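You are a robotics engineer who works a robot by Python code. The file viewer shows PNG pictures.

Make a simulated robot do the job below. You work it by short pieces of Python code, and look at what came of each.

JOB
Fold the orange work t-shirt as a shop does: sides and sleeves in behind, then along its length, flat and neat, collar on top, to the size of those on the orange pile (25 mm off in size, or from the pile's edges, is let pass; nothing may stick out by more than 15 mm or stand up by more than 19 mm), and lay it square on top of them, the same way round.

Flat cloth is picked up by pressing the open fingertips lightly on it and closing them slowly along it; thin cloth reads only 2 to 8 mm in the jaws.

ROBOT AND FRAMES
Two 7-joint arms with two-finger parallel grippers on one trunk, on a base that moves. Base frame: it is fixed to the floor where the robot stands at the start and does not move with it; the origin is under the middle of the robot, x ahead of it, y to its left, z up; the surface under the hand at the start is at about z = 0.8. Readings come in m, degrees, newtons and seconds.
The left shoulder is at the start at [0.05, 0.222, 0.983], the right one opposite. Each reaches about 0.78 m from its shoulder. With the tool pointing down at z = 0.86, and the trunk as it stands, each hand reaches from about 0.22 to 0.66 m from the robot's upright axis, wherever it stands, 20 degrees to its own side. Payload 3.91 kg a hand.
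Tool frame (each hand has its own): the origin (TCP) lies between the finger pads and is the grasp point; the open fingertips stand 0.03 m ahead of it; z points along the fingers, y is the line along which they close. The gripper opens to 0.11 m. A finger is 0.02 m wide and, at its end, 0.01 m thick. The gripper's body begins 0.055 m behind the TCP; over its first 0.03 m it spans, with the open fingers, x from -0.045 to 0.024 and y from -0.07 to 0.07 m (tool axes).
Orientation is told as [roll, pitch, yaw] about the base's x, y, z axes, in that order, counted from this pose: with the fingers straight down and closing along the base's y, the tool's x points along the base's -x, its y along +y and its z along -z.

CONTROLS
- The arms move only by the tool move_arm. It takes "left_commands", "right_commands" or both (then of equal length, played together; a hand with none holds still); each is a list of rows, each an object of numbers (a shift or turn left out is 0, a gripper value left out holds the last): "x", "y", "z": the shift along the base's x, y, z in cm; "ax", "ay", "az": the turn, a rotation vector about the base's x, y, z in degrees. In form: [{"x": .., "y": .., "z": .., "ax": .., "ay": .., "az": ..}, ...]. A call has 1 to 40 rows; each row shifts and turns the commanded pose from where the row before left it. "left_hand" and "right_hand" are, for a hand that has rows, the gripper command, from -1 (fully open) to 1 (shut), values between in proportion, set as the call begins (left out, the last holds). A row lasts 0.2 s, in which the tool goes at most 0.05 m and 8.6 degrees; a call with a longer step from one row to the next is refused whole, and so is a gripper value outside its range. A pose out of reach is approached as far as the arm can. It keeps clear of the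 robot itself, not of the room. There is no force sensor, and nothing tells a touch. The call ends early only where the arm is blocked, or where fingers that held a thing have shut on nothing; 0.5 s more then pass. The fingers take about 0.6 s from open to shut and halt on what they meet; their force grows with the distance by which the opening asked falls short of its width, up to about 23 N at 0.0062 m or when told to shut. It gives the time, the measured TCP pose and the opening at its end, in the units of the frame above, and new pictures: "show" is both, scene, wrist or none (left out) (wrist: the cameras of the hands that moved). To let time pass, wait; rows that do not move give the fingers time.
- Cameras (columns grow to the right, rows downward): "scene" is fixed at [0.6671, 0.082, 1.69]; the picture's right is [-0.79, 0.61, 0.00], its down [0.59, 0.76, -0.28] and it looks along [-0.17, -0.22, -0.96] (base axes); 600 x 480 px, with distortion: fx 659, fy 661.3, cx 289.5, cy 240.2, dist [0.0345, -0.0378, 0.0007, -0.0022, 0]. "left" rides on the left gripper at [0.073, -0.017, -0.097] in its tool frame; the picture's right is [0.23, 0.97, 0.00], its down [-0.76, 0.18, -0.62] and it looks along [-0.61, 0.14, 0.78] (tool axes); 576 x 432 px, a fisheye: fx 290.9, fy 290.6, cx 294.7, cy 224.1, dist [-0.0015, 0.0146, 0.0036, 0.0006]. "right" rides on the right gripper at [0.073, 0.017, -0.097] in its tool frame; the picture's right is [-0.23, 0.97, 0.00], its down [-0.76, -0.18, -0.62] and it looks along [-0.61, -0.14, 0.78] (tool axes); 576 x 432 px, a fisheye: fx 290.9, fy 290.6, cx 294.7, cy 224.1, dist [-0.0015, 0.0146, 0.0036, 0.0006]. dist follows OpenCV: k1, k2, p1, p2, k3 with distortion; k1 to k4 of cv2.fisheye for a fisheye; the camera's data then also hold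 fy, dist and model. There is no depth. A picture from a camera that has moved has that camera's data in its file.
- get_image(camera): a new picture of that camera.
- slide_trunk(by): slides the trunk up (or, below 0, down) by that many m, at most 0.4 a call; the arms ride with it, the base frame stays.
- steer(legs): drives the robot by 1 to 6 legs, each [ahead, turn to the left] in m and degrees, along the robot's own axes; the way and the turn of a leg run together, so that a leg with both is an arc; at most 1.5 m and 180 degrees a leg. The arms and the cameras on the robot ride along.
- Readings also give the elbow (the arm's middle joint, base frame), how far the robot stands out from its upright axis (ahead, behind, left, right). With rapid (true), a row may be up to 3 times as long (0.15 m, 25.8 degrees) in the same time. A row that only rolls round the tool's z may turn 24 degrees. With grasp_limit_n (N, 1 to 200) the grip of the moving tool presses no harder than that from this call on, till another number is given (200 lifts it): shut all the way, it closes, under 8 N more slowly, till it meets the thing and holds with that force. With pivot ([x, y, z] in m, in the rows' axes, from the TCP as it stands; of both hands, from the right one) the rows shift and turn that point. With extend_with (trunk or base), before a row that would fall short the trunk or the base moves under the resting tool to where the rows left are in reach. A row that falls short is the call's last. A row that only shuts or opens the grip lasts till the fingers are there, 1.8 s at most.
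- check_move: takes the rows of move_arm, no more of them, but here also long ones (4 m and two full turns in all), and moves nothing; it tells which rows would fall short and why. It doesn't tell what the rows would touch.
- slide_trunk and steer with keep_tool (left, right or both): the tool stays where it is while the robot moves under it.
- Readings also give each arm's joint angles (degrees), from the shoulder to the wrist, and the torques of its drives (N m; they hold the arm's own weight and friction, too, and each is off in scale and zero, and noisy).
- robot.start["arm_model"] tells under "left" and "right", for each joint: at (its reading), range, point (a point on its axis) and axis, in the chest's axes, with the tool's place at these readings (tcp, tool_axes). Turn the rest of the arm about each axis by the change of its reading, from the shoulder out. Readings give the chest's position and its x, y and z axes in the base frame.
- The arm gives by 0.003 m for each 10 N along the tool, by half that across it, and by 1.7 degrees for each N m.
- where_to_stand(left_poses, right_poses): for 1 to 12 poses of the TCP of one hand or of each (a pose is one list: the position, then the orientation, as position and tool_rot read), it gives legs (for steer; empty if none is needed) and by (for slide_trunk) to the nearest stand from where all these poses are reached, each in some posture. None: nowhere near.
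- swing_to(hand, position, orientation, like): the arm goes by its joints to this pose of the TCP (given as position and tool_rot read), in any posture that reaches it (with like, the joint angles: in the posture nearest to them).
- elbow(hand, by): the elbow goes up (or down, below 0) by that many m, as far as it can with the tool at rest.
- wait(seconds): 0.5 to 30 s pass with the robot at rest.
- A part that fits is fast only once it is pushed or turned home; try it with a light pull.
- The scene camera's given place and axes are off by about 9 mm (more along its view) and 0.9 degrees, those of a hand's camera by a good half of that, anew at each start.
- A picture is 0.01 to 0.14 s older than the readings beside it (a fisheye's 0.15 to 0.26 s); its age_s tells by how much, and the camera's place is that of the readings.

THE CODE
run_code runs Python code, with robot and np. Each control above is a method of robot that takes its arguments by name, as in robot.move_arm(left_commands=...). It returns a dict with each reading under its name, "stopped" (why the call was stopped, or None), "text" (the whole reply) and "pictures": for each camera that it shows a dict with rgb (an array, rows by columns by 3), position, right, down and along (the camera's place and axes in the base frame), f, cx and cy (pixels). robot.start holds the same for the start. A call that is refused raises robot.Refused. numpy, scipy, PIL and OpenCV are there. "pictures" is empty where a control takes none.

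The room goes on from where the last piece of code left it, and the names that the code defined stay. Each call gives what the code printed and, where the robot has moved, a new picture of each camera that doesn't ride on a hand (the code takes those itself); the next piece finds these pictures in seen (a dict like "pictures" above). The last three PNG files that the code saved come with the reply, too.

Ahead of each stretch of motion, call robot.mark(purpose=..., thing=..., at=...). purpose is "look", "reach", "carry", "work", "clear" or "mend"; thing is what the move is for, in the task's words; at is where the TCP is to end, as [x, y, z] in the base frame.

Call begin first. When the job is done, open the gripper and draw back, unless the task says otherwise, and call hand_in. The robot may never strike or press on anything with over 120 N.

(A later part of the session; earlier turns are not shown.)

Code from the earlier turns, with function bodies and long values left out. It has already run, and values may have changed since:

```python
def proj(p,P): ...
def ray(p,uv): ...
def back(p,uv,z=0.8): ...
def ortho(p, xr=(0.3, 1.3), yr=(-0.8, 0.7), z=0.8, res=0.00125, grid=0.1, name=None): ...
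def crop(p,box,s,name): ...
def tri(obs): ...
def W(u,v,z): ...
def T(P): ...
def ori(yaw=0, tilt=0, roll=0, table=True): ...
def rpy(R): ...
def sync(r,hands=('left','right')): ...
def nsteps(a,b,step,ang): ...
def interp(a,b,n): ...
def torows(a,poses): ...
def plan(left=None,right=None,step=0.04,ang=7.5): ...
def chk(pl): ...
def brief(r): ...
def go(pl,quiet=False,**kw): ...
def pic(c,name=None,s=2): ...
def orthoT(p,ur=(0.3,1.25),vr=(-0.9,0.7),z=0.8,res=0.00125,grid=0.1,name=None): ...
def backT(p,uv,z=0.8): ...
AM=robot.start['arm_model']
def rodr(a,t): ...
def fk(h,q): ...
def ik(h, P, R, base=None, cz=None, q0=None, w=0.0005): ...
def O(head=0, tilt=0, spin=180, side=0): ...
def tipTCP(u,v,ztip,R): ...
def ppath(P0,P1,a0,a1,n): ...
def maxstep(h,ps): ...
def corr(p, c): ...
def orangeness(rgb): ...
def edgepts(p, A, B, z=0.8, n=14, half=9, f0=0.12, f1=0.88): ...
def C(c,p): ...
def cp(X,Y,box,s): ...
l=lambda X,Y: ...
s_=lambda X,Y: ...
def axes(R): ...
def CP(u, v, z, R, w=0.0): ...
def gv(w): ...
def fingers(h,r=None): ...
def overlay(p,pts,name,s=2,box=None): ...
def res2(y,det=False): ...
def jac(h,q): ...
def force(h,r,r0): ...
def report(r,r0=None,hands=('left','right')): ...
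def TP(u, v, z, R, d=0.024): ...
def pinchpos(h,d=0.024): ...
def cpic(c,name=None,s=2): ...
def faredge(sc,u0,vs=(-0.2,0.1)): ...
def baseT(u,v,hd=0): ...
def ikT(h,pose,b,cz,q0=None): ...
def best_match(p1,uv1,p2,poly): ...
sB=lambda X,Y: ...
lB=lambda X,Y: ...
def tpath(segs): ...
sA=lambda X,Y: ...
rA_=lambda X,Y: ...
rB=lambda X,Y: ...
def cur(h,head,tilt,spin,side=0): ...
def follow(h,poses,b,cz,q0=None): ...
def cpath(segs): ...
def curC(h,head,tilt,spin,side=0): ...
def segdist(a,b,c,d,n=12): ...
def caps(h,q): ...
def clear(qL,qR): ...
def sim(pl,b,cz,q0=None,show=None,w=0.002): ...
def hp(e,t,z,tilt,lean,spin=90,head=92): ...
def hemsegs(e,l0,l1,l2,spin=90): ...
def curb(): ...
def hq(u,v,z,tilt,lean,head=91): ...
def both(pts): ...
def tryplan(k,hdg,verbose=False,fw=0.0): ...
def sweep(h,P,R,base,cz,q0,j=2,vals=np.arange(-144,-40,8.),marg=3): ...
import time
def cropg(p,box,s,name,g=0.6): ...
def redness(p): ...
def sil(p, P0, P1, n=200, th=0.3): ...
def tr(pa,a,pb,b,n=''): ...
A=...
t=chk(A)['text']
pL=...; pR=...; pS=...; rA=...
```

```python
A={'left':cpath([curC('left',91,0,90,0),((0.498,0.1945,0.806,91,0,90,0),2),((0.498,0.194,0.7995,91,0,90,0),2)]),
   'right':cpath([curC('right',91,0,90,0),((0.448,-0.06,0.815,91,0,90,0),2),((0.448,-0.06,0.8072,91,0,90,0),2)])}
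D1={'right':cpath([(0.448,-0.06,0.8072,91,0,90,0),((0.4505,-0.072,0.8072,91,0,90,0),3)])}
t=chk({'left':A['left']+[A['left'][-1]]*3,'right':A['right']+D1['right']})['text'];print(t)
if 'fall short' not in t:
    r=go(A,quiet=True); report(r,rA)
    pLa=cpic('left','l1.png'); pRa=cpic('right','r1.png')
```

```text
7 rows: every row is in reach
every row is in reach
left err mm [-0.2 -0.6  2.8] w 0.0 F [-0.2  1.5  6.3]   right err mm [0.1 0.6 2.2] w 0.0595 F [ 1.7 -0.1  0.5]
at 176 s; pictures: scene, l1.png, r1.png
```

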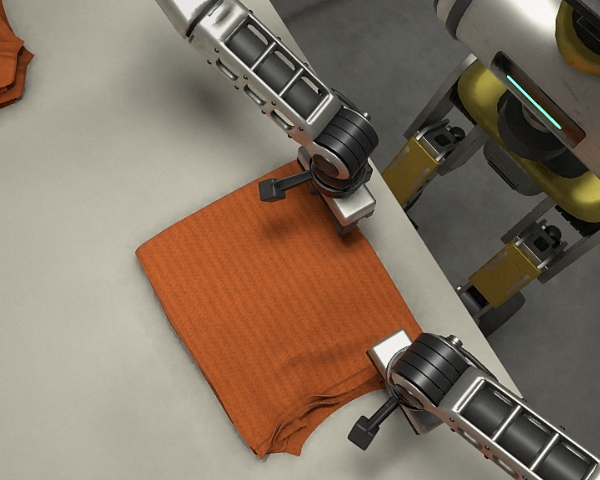

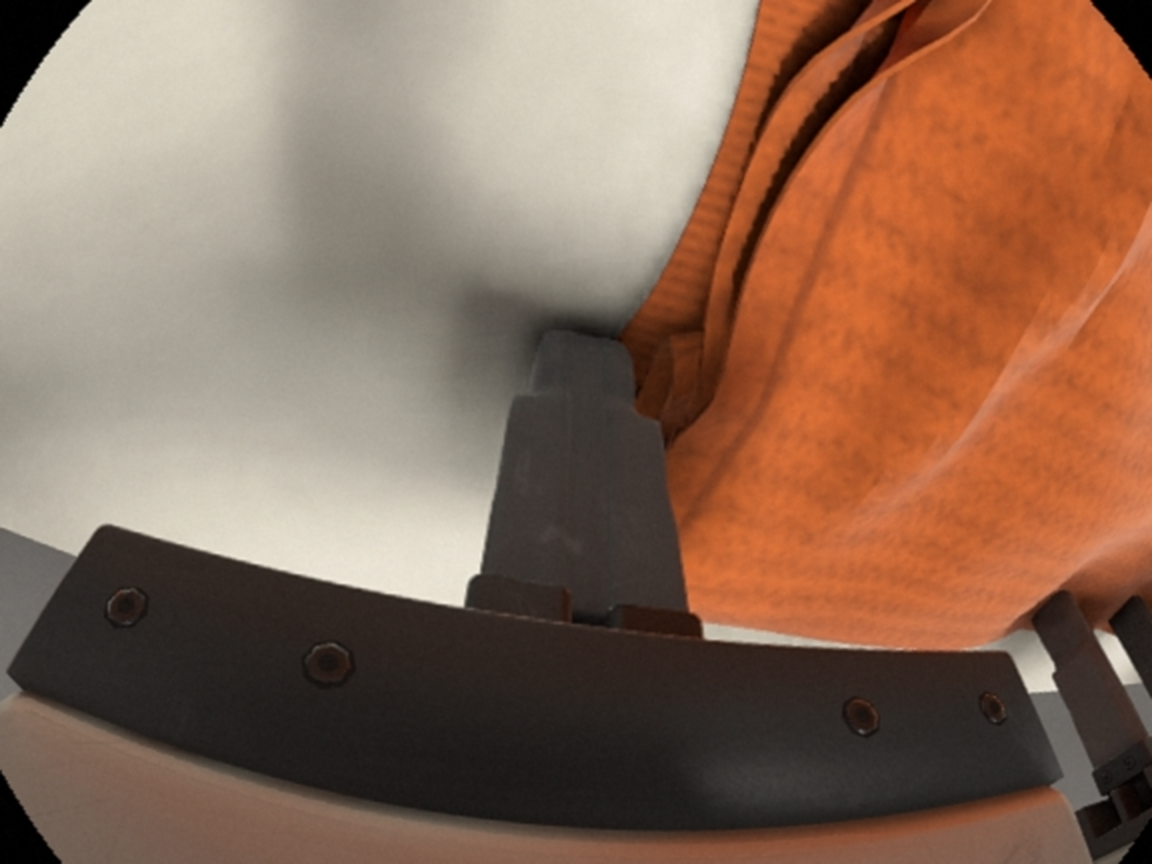

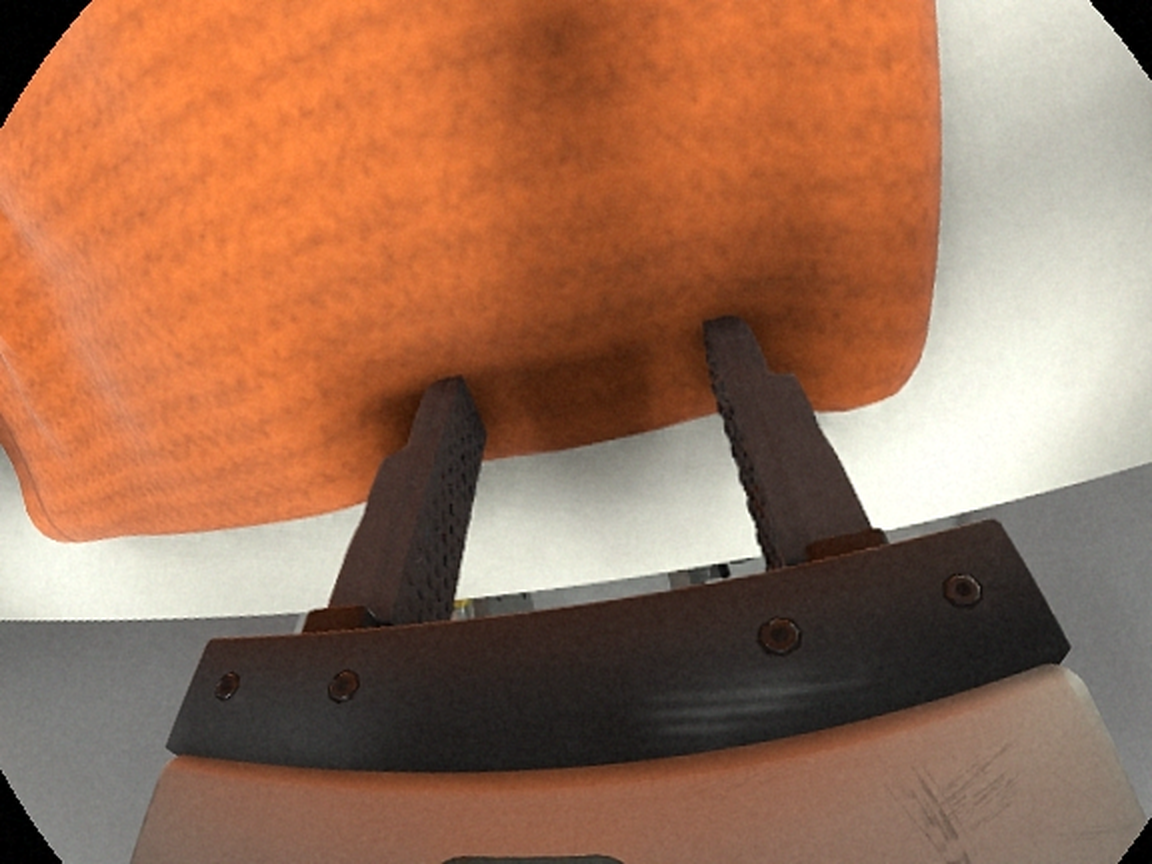

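```python
D1={'right':cpath([(0.448,-0.06,0.8072,91,0,90,0),((0.4505,-0.072,0.8078,91,0,90,0),3)])}
robot.mark(purpose="work",thing="draw the hem of the t-shirt back level with the shoulders",at=[float(x) for x in D1['right'][-1][0]])
r=go(D1,quiet=True); report(r,rA)
pL=cpic('left','l0.png'); pR=cpic('right','r0.png'); pS=cpic('scene')
orthoT(pS,(0.38,0.78),(-0.22,0.26),0.81,0.0005,0.05,'o3.png')
```

```text
left err mm [-0.2 -0.6  2.8] w 0.0 F [0.2 0.8 5.4]   right err mm [0.3 1.8 1.8] w 0.0595 F [ 1.4  3.7 -0.4]
at 178 s; pictures: scene, l0.png, r0.png, o3.png
```

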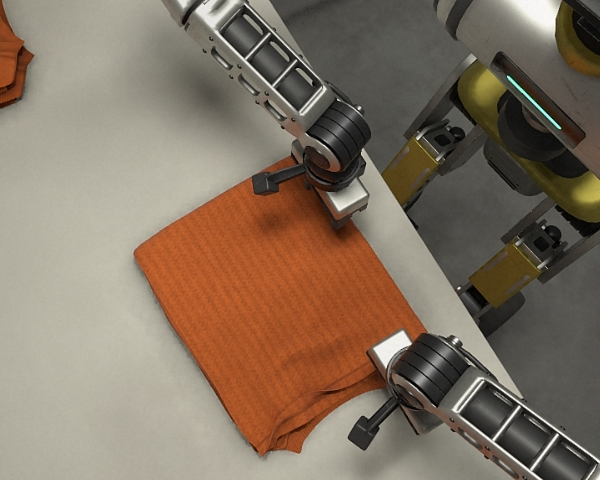

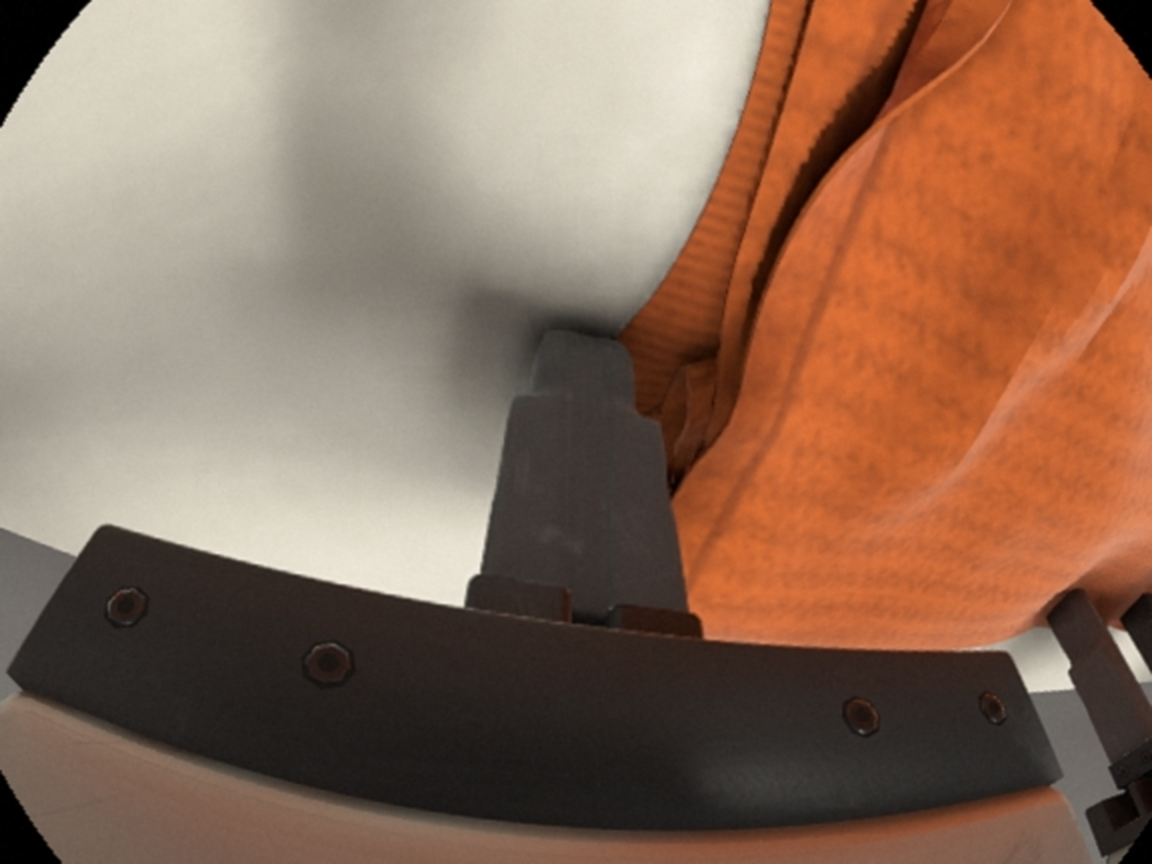

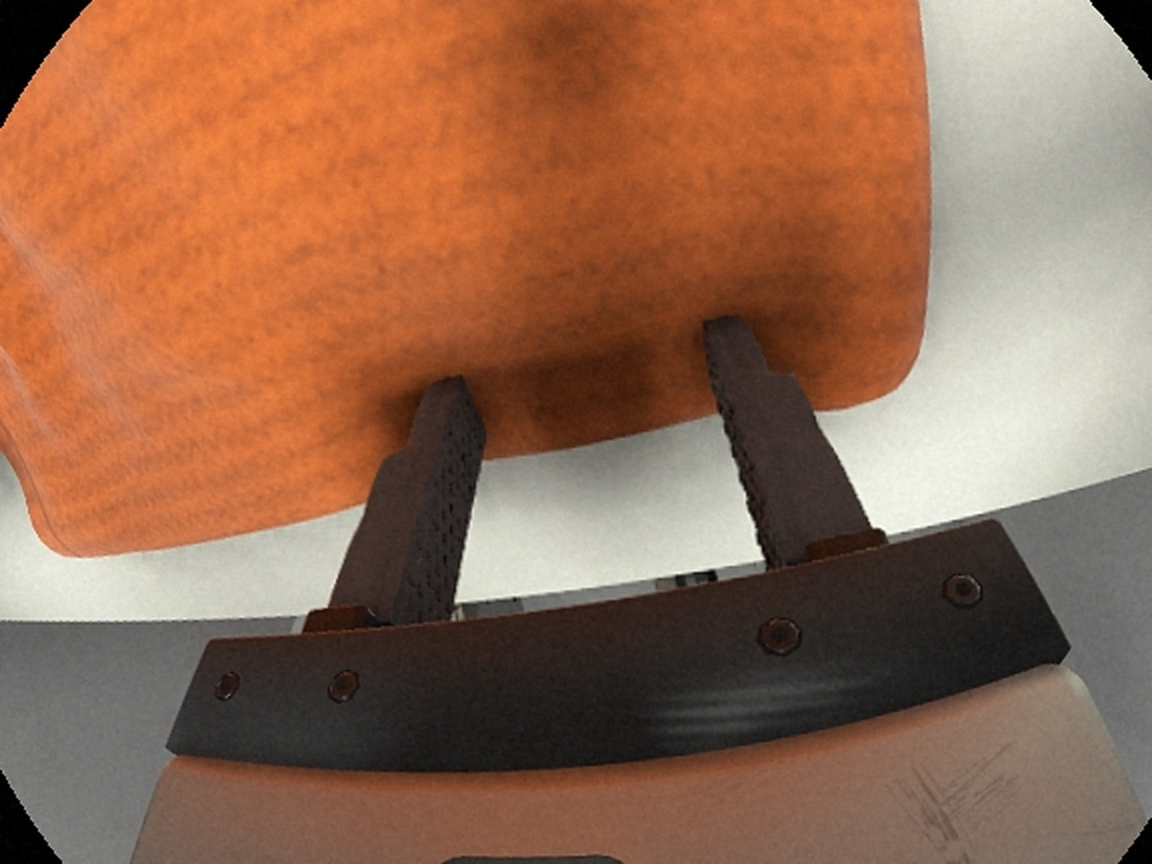

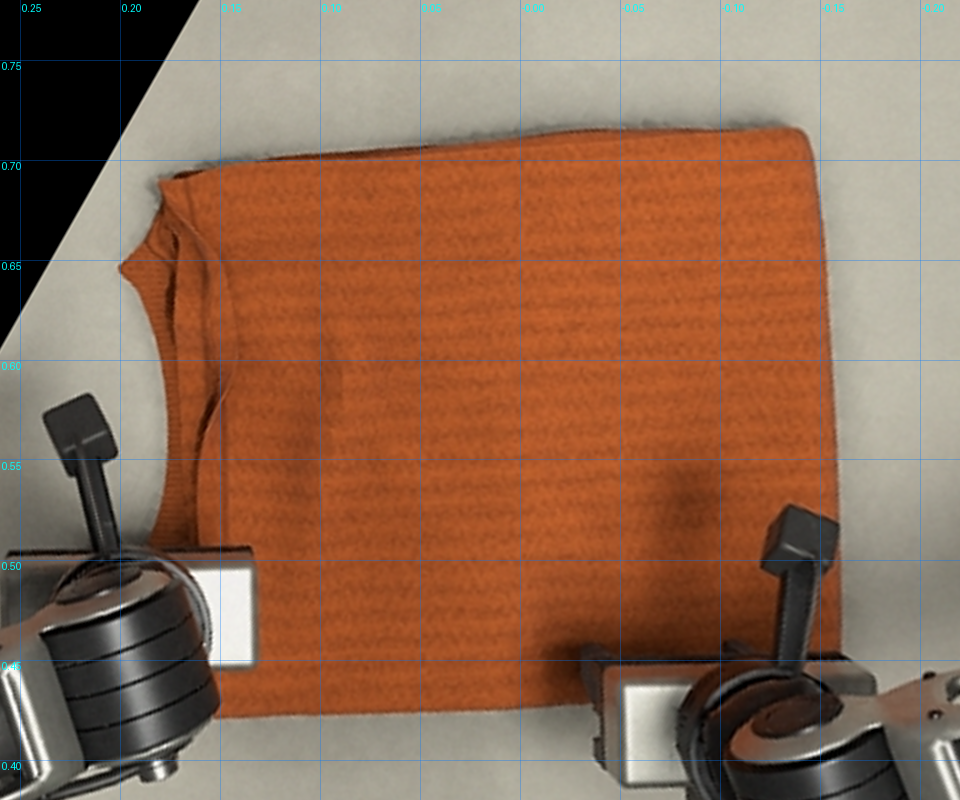

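```python
pRb=pR; pLb=pL
D1={'right':cpath([curC('right',91,0,90,0),((0.452,-0.075,0.8092,90,0,90,0),2),((0.453,-0.080,0.8094,89,0,90,0),2)])}
t=chk(D1)['text'];print(t)
if 'fall short' not in t:
    r=go(D1,quiet=True); report(r,rA)
    pL=cpic('left','l0.png'); pR=cpic('right','r0.png'); pS=cpic('scene')
    orthoT(pS,(0.38,0.78),(-0.22,0.26),0.81,0.0005,0.05,'o3.png')
```

```text
4 rows: every row is in reach
every row is in reach
left err mm [-0.2 -0.7  2.8] w 0.0 F [-0.1  1.2  5.2]   right err mm [-0.1  1.2  1.1] w 0.0595 F [ 2.6  2.4 -1.1]
at 179 s; pictures: scene, l0.png, r0.png, o3.png
```

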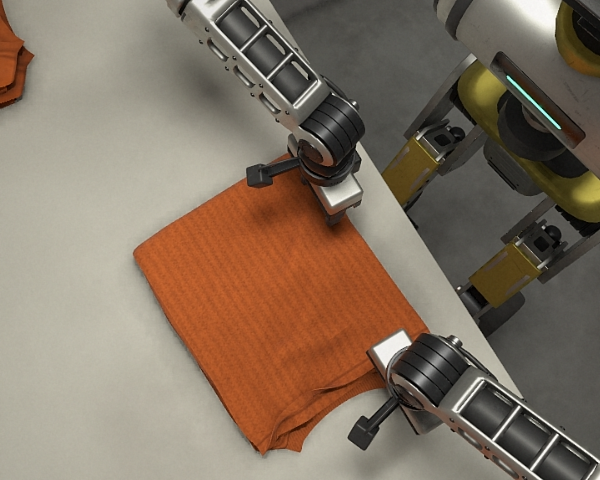

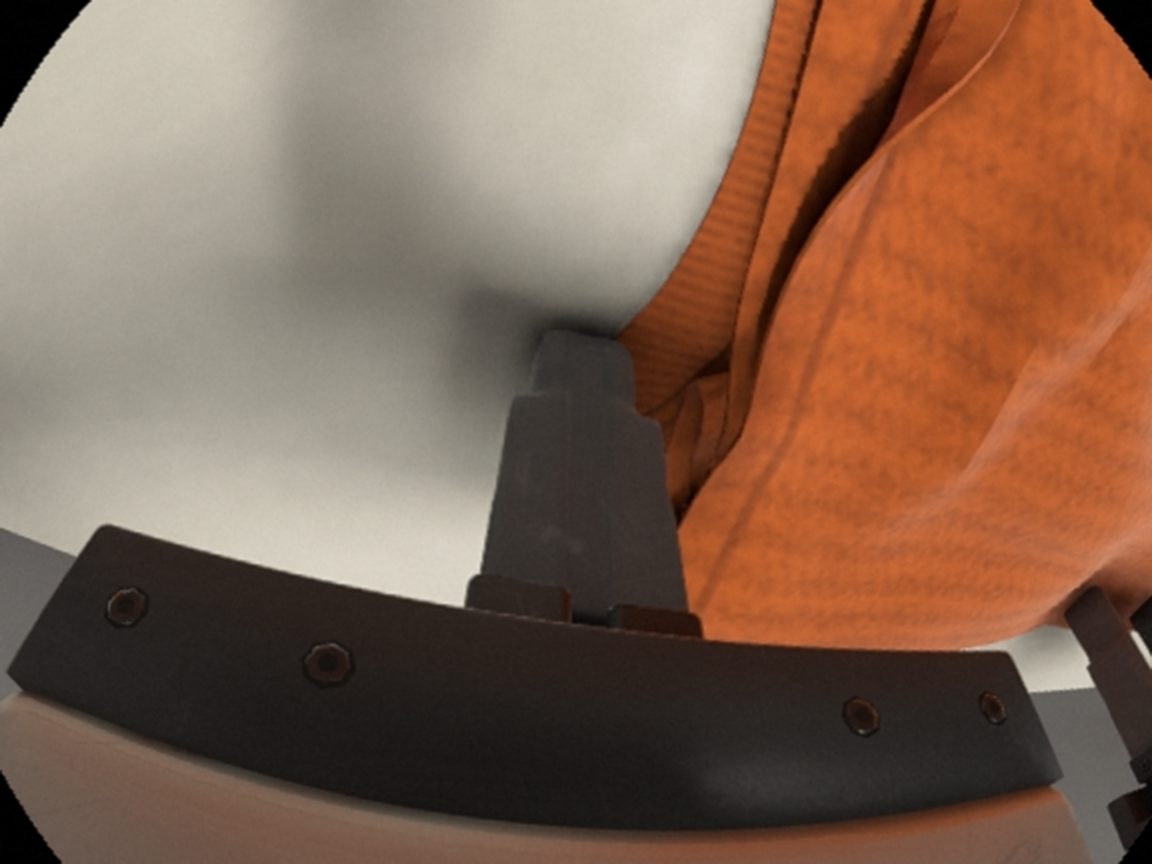

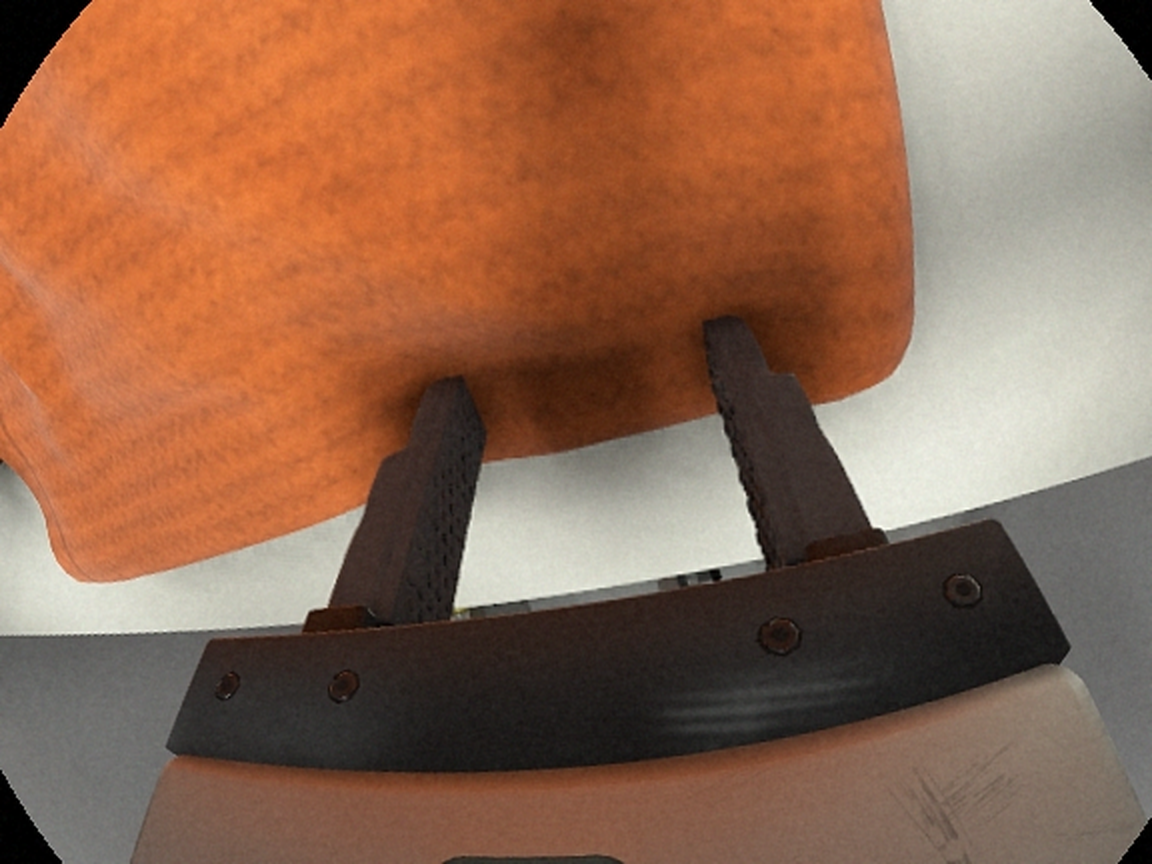

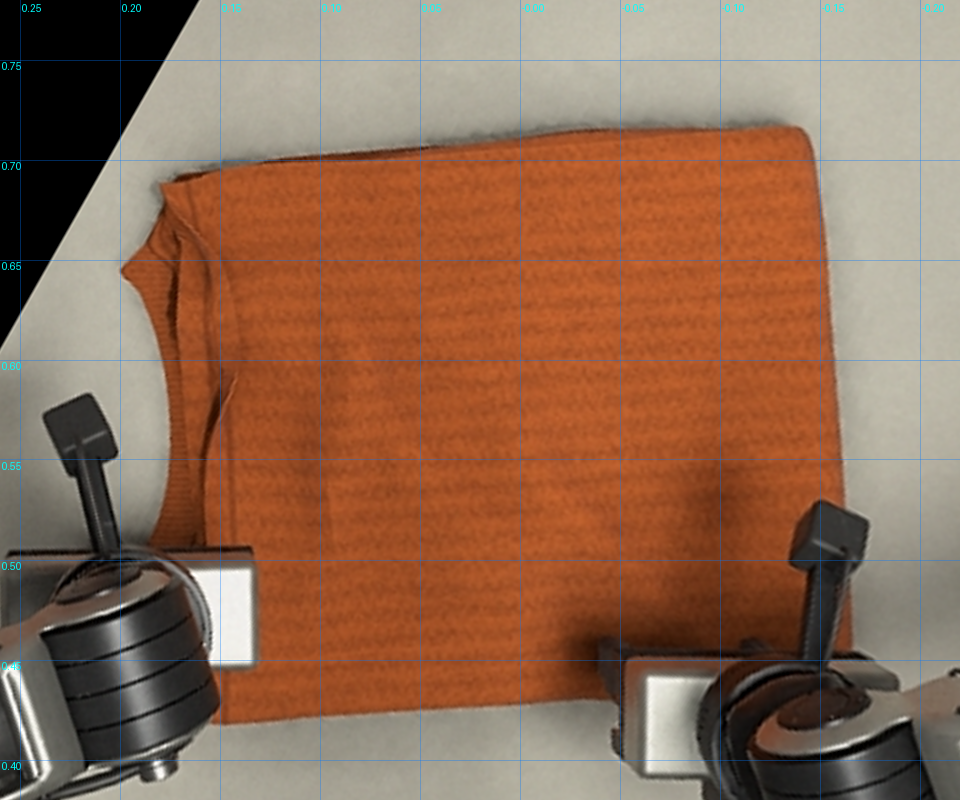

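```python
A={'left':cpath([curC('left',91,0,90,0),((0.499,0.197,0.835,91,0,90,0),2),((0.56,0.20,0.86,91,0,90,0),2),((0.642,0.198,0.845,91,0,90,0),3),((0.646,0.197,0.828,91,0,90,0),1)]),
   'right':cpath([curC('right',89,0,90,0),((0.454,-0.08,0.84,90,0,90,0),2),((0.54,-0.07,0.865,91,0,90,0),2),((0.682,-0.052,0.855,92,0,90,0),3),((0.692,-0.05,0.84,92,0,90,0),1)])}
q=sim(A,*curb(),show=[3])
t=chk(A)['text'];print(t,maxstep(A) if 0 else '')
if 'fall short' not in t:
    robot.mark(purpose="reach",thing="collar tip and side edge of the t-shirt, to draw the hem back level with the shoulders",at=[float(x) for x in A['right'][-1][0]])
    r=go({h:p[:4] for h,p in A.items()},quiet=True)
    pL=cpic('left','l0.png'); pR=cpic('right'); pS=cpic('scene')
    orthoT(pS,(0.38,0.78),(-0.22,0.26),0.81,0.0005,0.05,'o3.png');orthoT(pL,(0.40,0.66),(0.04,0.24),0.81,0.00025,0.02,'o1.png')
```

```text
3 L [100, 36, -107, 107, -85, 77, 61] (0.0, 0.0) [0.4, 0.43, 1.14] R [107, 41, -113, 123, -85, 73, 87] (0.0, 0.0) [0.51, -0.34, 1.17] (np.float64(0.103), 'body', 'body')
7 L [94, 25, -107, 82, -84, 76, 48] (0.0, 0.0) [0.44, 0.39, 1.12] R [98, 29, -111, 83, -80, 74, 59] (0.0, 0.0) [0.54, -0.29, 1.13] (np.float64(0.093), 'body', 'body')
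8 rows: every row is in reach
every row is in reach
at 180 s; pictures: scene, l0.png, o3.png, o1.png
```

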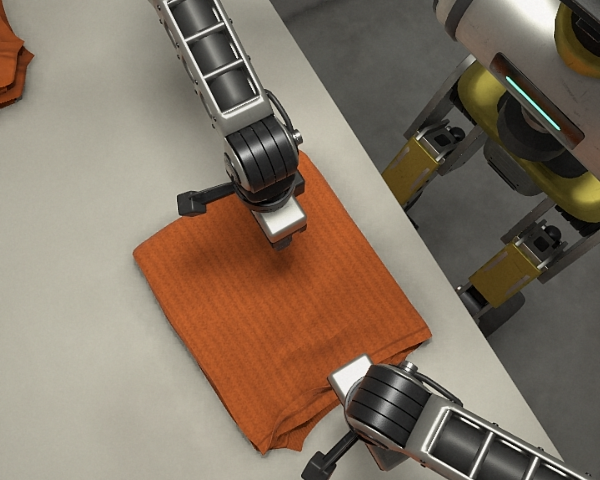

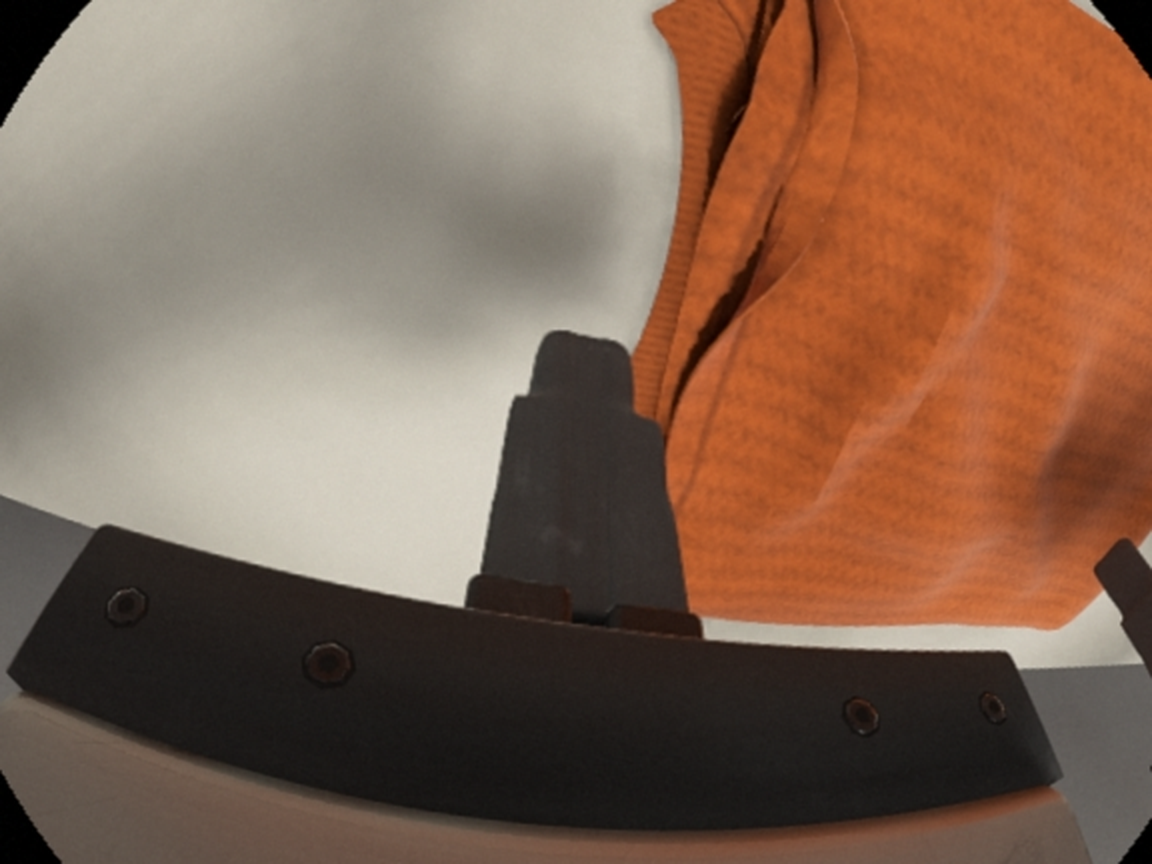

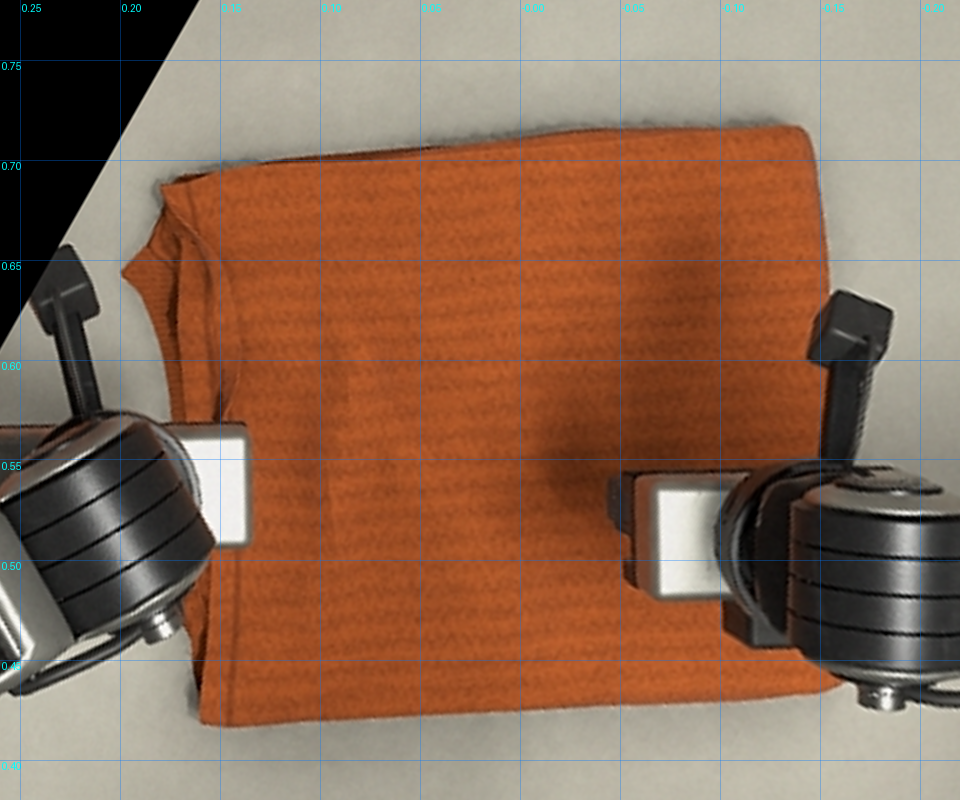

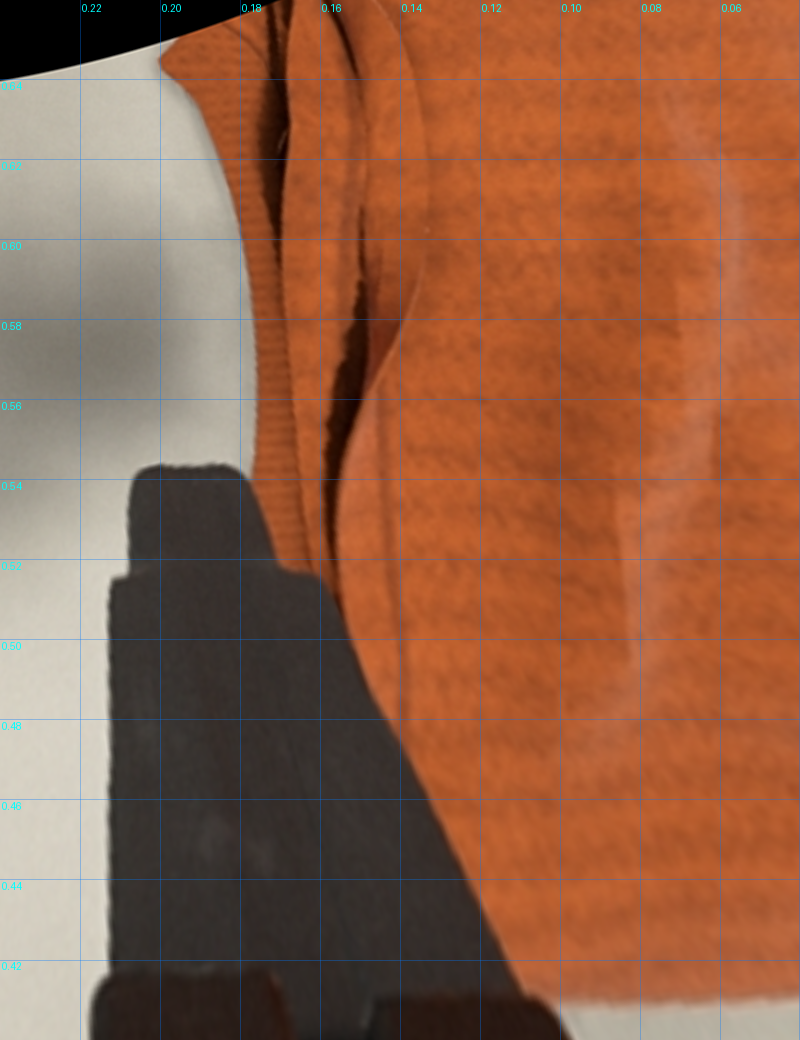

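```python
r=go({h:p[4:] for h,p in A.items()},quiet=True); rA=r
pL=cpic('left'); pR=cpic('right','r0.png'); pS=cpic('scene')
orthoT(pS,(0.38,0.78),(-0.22,0.26),0.81,0.0005,0.05,'o3.png');orthoT(pL,(0.56,0.73),(0.06,0.24),0.803,0.00025,0.02,'o1.png')
```

```text
at 182 s; pictures: scene, r0.png, o3.png, o1.png
```

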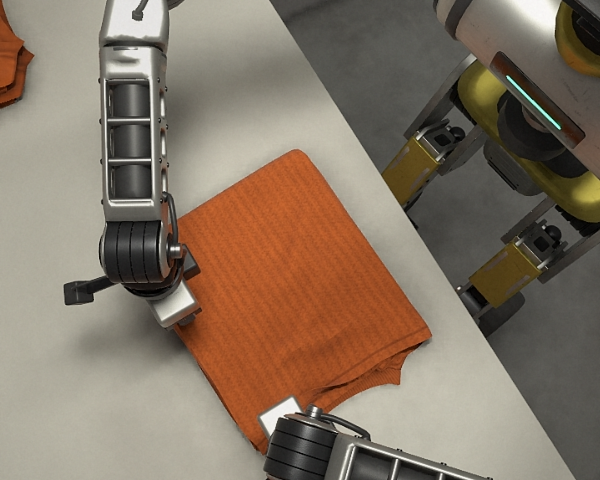

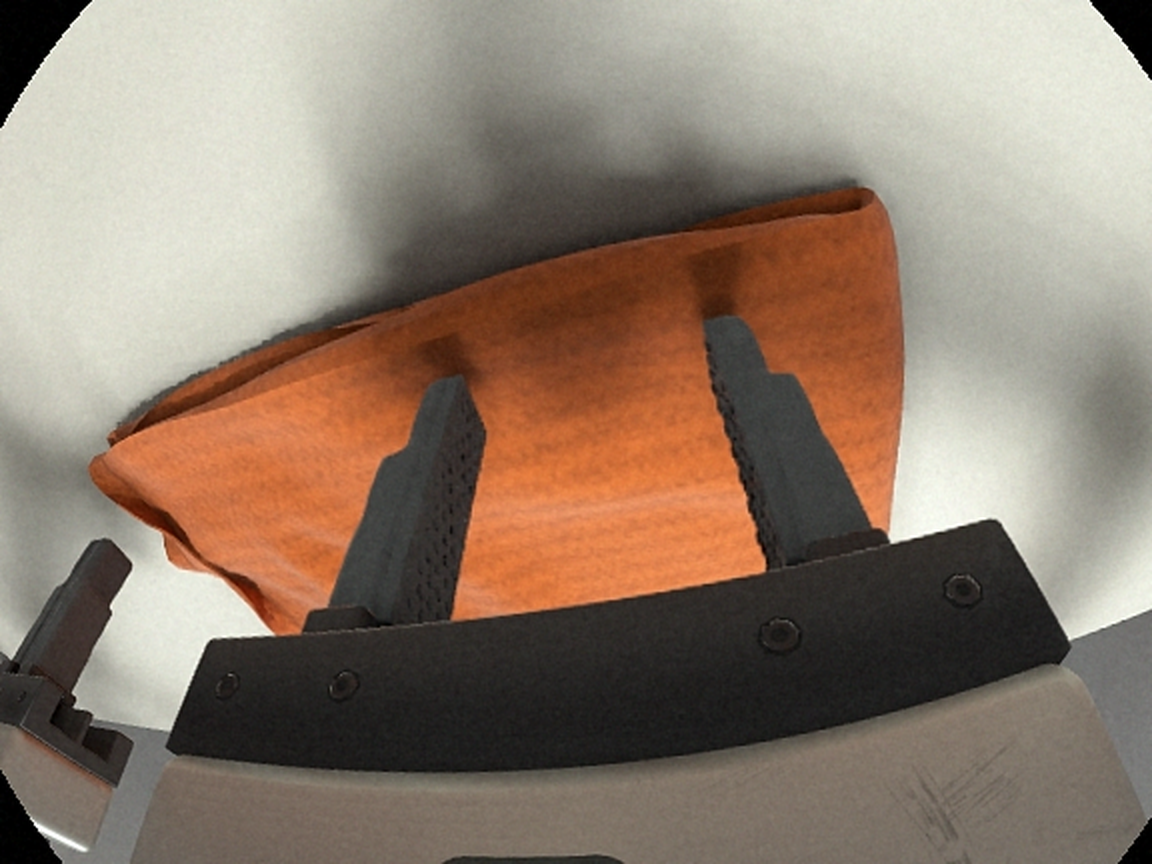

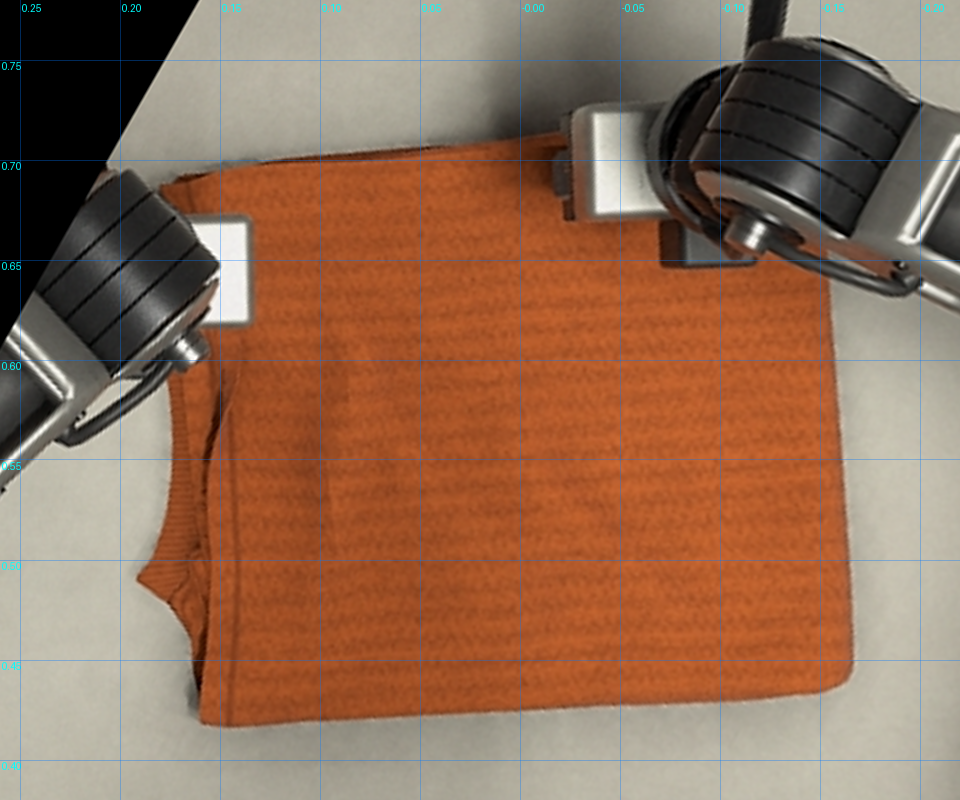

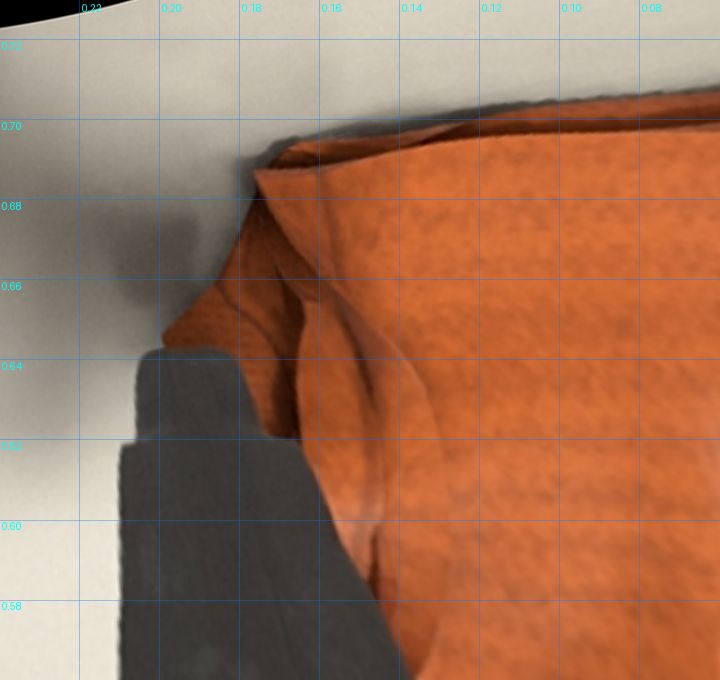

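```python
A={'left':cpath([curC('left',91,0,90,0),((0.645,0.191,0.806,91,0,90,0),2),((0.645,0.190,0.7997,91,0,90,0),2)]),
   'right':cpath([curC('right',92,0,90,0),((0.695,-0.05,0.815,92,0,90,0),2),((0.695,-0.05,0.8085,92,0,90,0),2)])}
D1={'right':cpath([(0.695,-0.05,0.8085,92,0,90,0),((0.693,-0.066,0.8090,92,0,90,0),5)])}
t=chk({'left':A['left']+[A['left'][-1]]*5,'right':A['right']+D1['right']})['text'];print(t)
if 'fall short' not in t:
    r=go(A,quiet=True); report(r,rA)
    robot.mark(purpose="work",thing="draw the hem of the t-shirt back level with the shoulders",at=[float(x) for x in D1['right'][-1][0]])
    r=go(D1,quiet=True); report(r,rA)
    pL=cpic('left'); pR=cpic('right','r0.png'); pS=cpic('scene')
    orthoT(pS,(0.38,0.78),(-0.22,0.26),0.81,0.0005,0.05,'o3.png');orthoT(pL,(0.56,0.73),(0.06,0.24),0.803,0.00025,0.02,'o1.png')
```

```text
9 rows: every row is in reach
every row is in reach
left err mm [-0.3 -0.2  2.8] w 0.0 F [0.6 0.9 3.8]   right err mm [0.6 1.1 2.2] w 0.0595 F [-0.2 -1.8  4.4]   
left err mm [-0.1 -0.3  2.8] w 0.0 F [0.9 0.  4. ]   right err mm [-0.2  1.3  1.6] w 0.0595 F [1.2 1.1 2.2]
at 185 s; pictures: scene, r0.png, o3.png, o1.png
```

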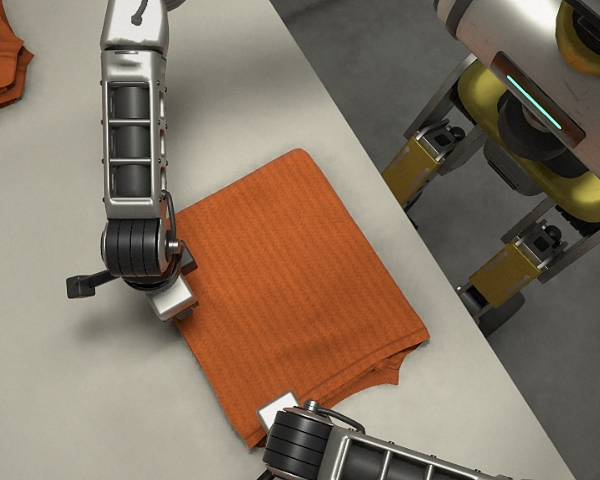

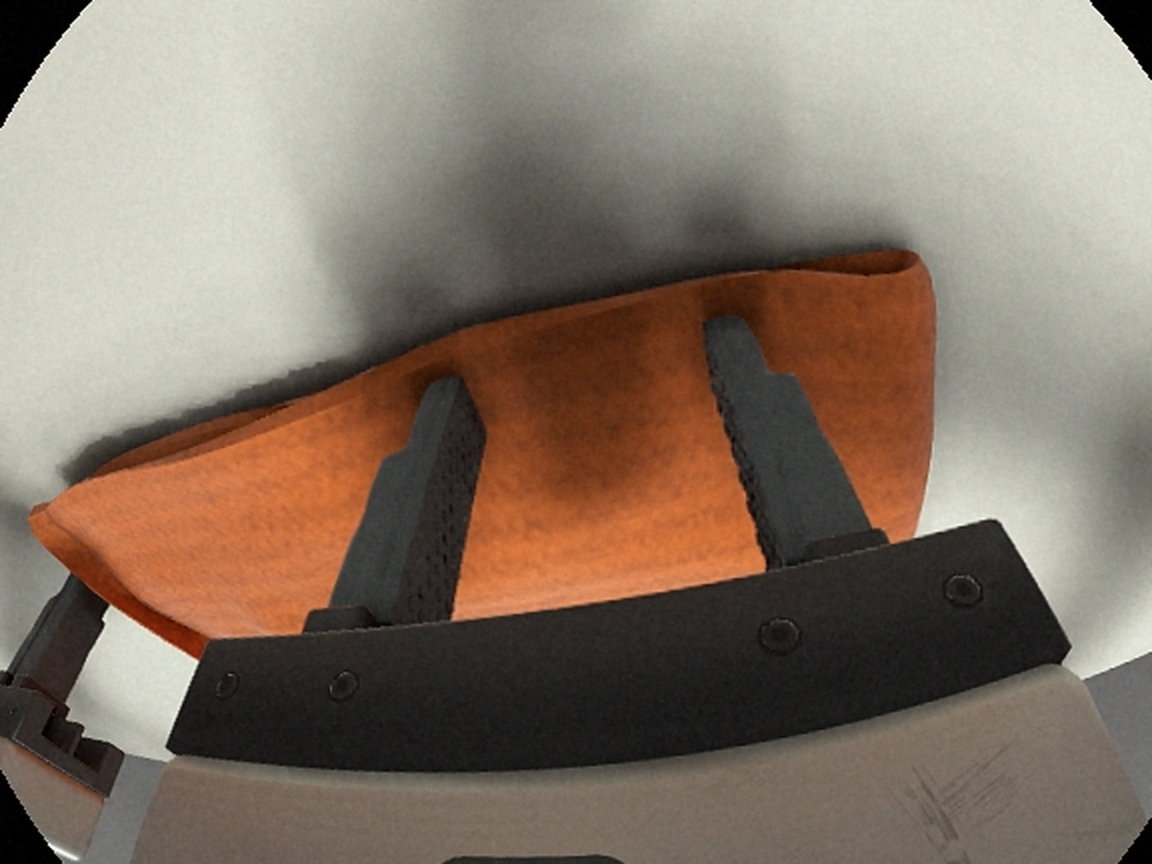

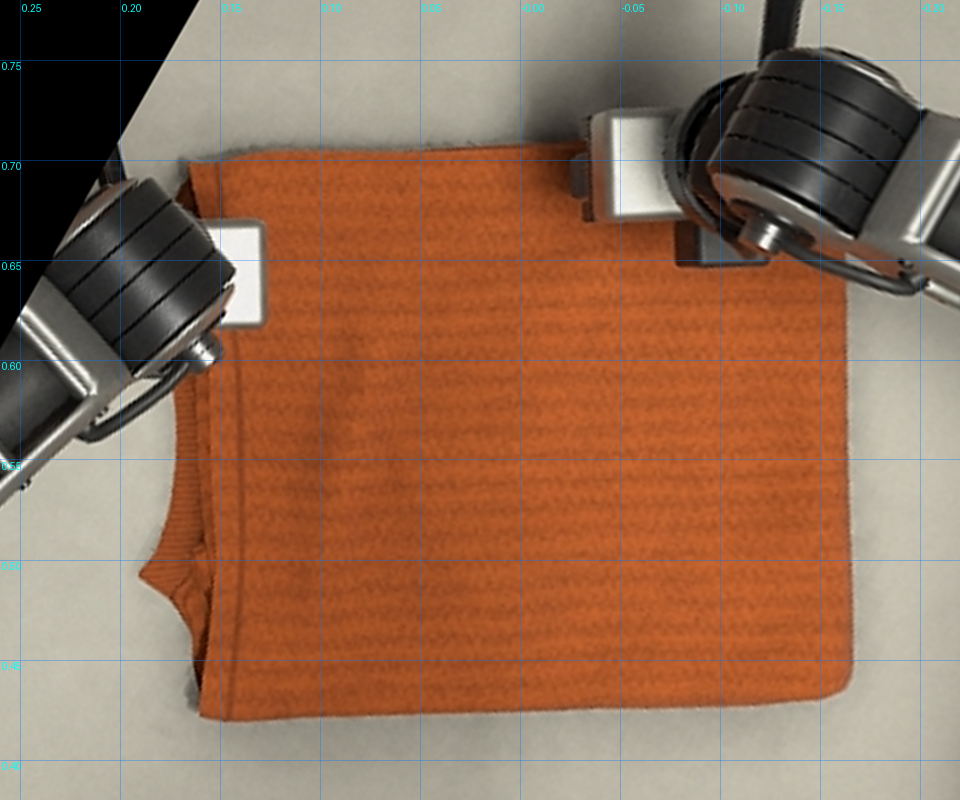

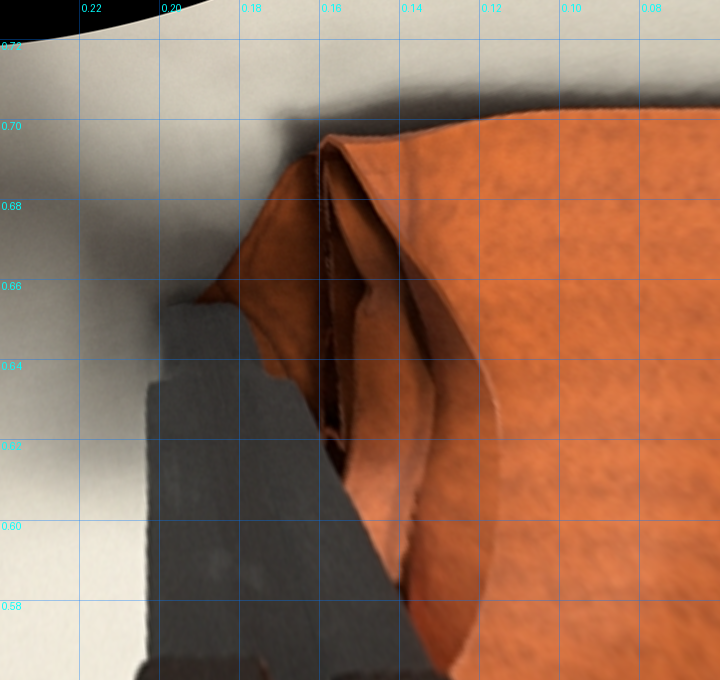

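```python
def grasp_poses(vc,half=0.095,tilt=90,ug=0.32,z=0.808):
    return {'right':(W(ug,vc+half,z),O(0,tilt,270)),'left':(W(ug,vc-half,z),O(0,tilt,90))}
rng=np.random.default_rng(0)
def allsol(h,P,R,b,cz,n=14):
    rg=np.array(AM[h]['range']); S=[]
    for k in range(n):
        q0=rg[:,0]+(rg[:,1]-rg[:,0])*rng.random(7)
        q,ep,er=ik(h,P,R,base=b,cz=cz,q0=q0,w=0.0001)
        if ep<1 and er<0.5: S.append(q)
    return S
t0=time.time()
G=grasp_poses(0.08)
for hd_,ua,va,cz in [(80,0.0,-0.30,1.2),(80,-0.05,-0.25,1.15),(70,0.0,-0.30,1.2),(90,0.0,-0.30,1.2)]:
    b=baseT(ua,va,hd_)
    SL=allsol('left',*G['left'],b,cz); SR=allsol('right',*G['right'],b,cz)
    print(hd_,ua,va,cz)
    for q in SL: print('  L',q.astype(int).tolist())
    for q in SR: print('  R',q.astype(int).tolist())
print(time.time()-t0, AM['right']['range'])
```

```text
80 0.0 -0.3 1.2
  L [40, -11, -106, 46, 45, 33, 96]
  L [14, -18, -43, 46, -63, 38, 143]
  L [38, -11, -101, 46, -143, -32, -81]
  L [19, -14, -58, 46, 139, -33, -44]
  L [17, -16, -53, 46, 130, -35, -41]
80 -0.05 -0.25 1.15
  L [29, -15, -86, 54, -163, -16, -78]
  L [19, -17, -68, 54, -38, 19, 138]
  L [14, -19, -60, 54, 124, -22, -33]
  L [10, -22, -52, 54, 110, -26, -28]
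  L [12, -21, -56, 54, 116, -24, -30]
  L [38, -16, -101, 54, 55, 22, 80]
  L [34, -15, -93, 54, -143, -18, -91]
  L [33, -15, -91, 54, -147, -18, -88]
  R [32, 8, -50, 54, 127, 113, 18]
  R [30, 6, -45, 54, 122, 111, 16]
  R [23, -22, 16, 54, 60, 81, 16]
  R [70, 4, -140, 54, -130, 114, 60]
  R [26, 1, -32, 54, -72, -105, -167]
  R [23, -22, 16, 54, 60, 81, 16]
  R [72, 2, -146, 54, -123, 111, 63]
70 0.0 -0.3 1.2
  L [34, 1, -90, 58, 38, 27, 90]
  L [3, -22, -18, 58, -90, 46, 150]
  L [41, 0, -103, 58, 60, 33, 80]
  L [5, -18, -25, 58, 99, -42, -30]
  L [31, 1, -84, 58, 28, 25, 96]
  L [3, -22, -18, 58, 90, -46, -30]
  L [41, 0, -104, 58, -118, -33, -100]
  L [40, 0, -101, 58, -123, -31, -99]
  L [32, 1, -86, 58, -148, -26, -86]
90 0.0 -0.3 1.2
  R [53, -3, -134, 16, -134, 105, 49]
  R [39, -11, 10, 16, 77, 97, 34]
  R [39, -7, -15, 16, 102, 101, 34]
  R [53, -4, -140, 16, 52, -104, -131]
  R [41, -14, 37, 16, 50, 94, 36]
  R [41, -14, 34, 16, 54, 94, 36]
5.779693841934204 [[-66.0, 170.0], [-23.0, 147.0], [-147.0, 147.0], [2.0, 144.0], [-164.0, 164.0], [-115.0, 115.0], [-172.0, 172.0]]
at 185 s; pictures: none, as the robot has not moved
```

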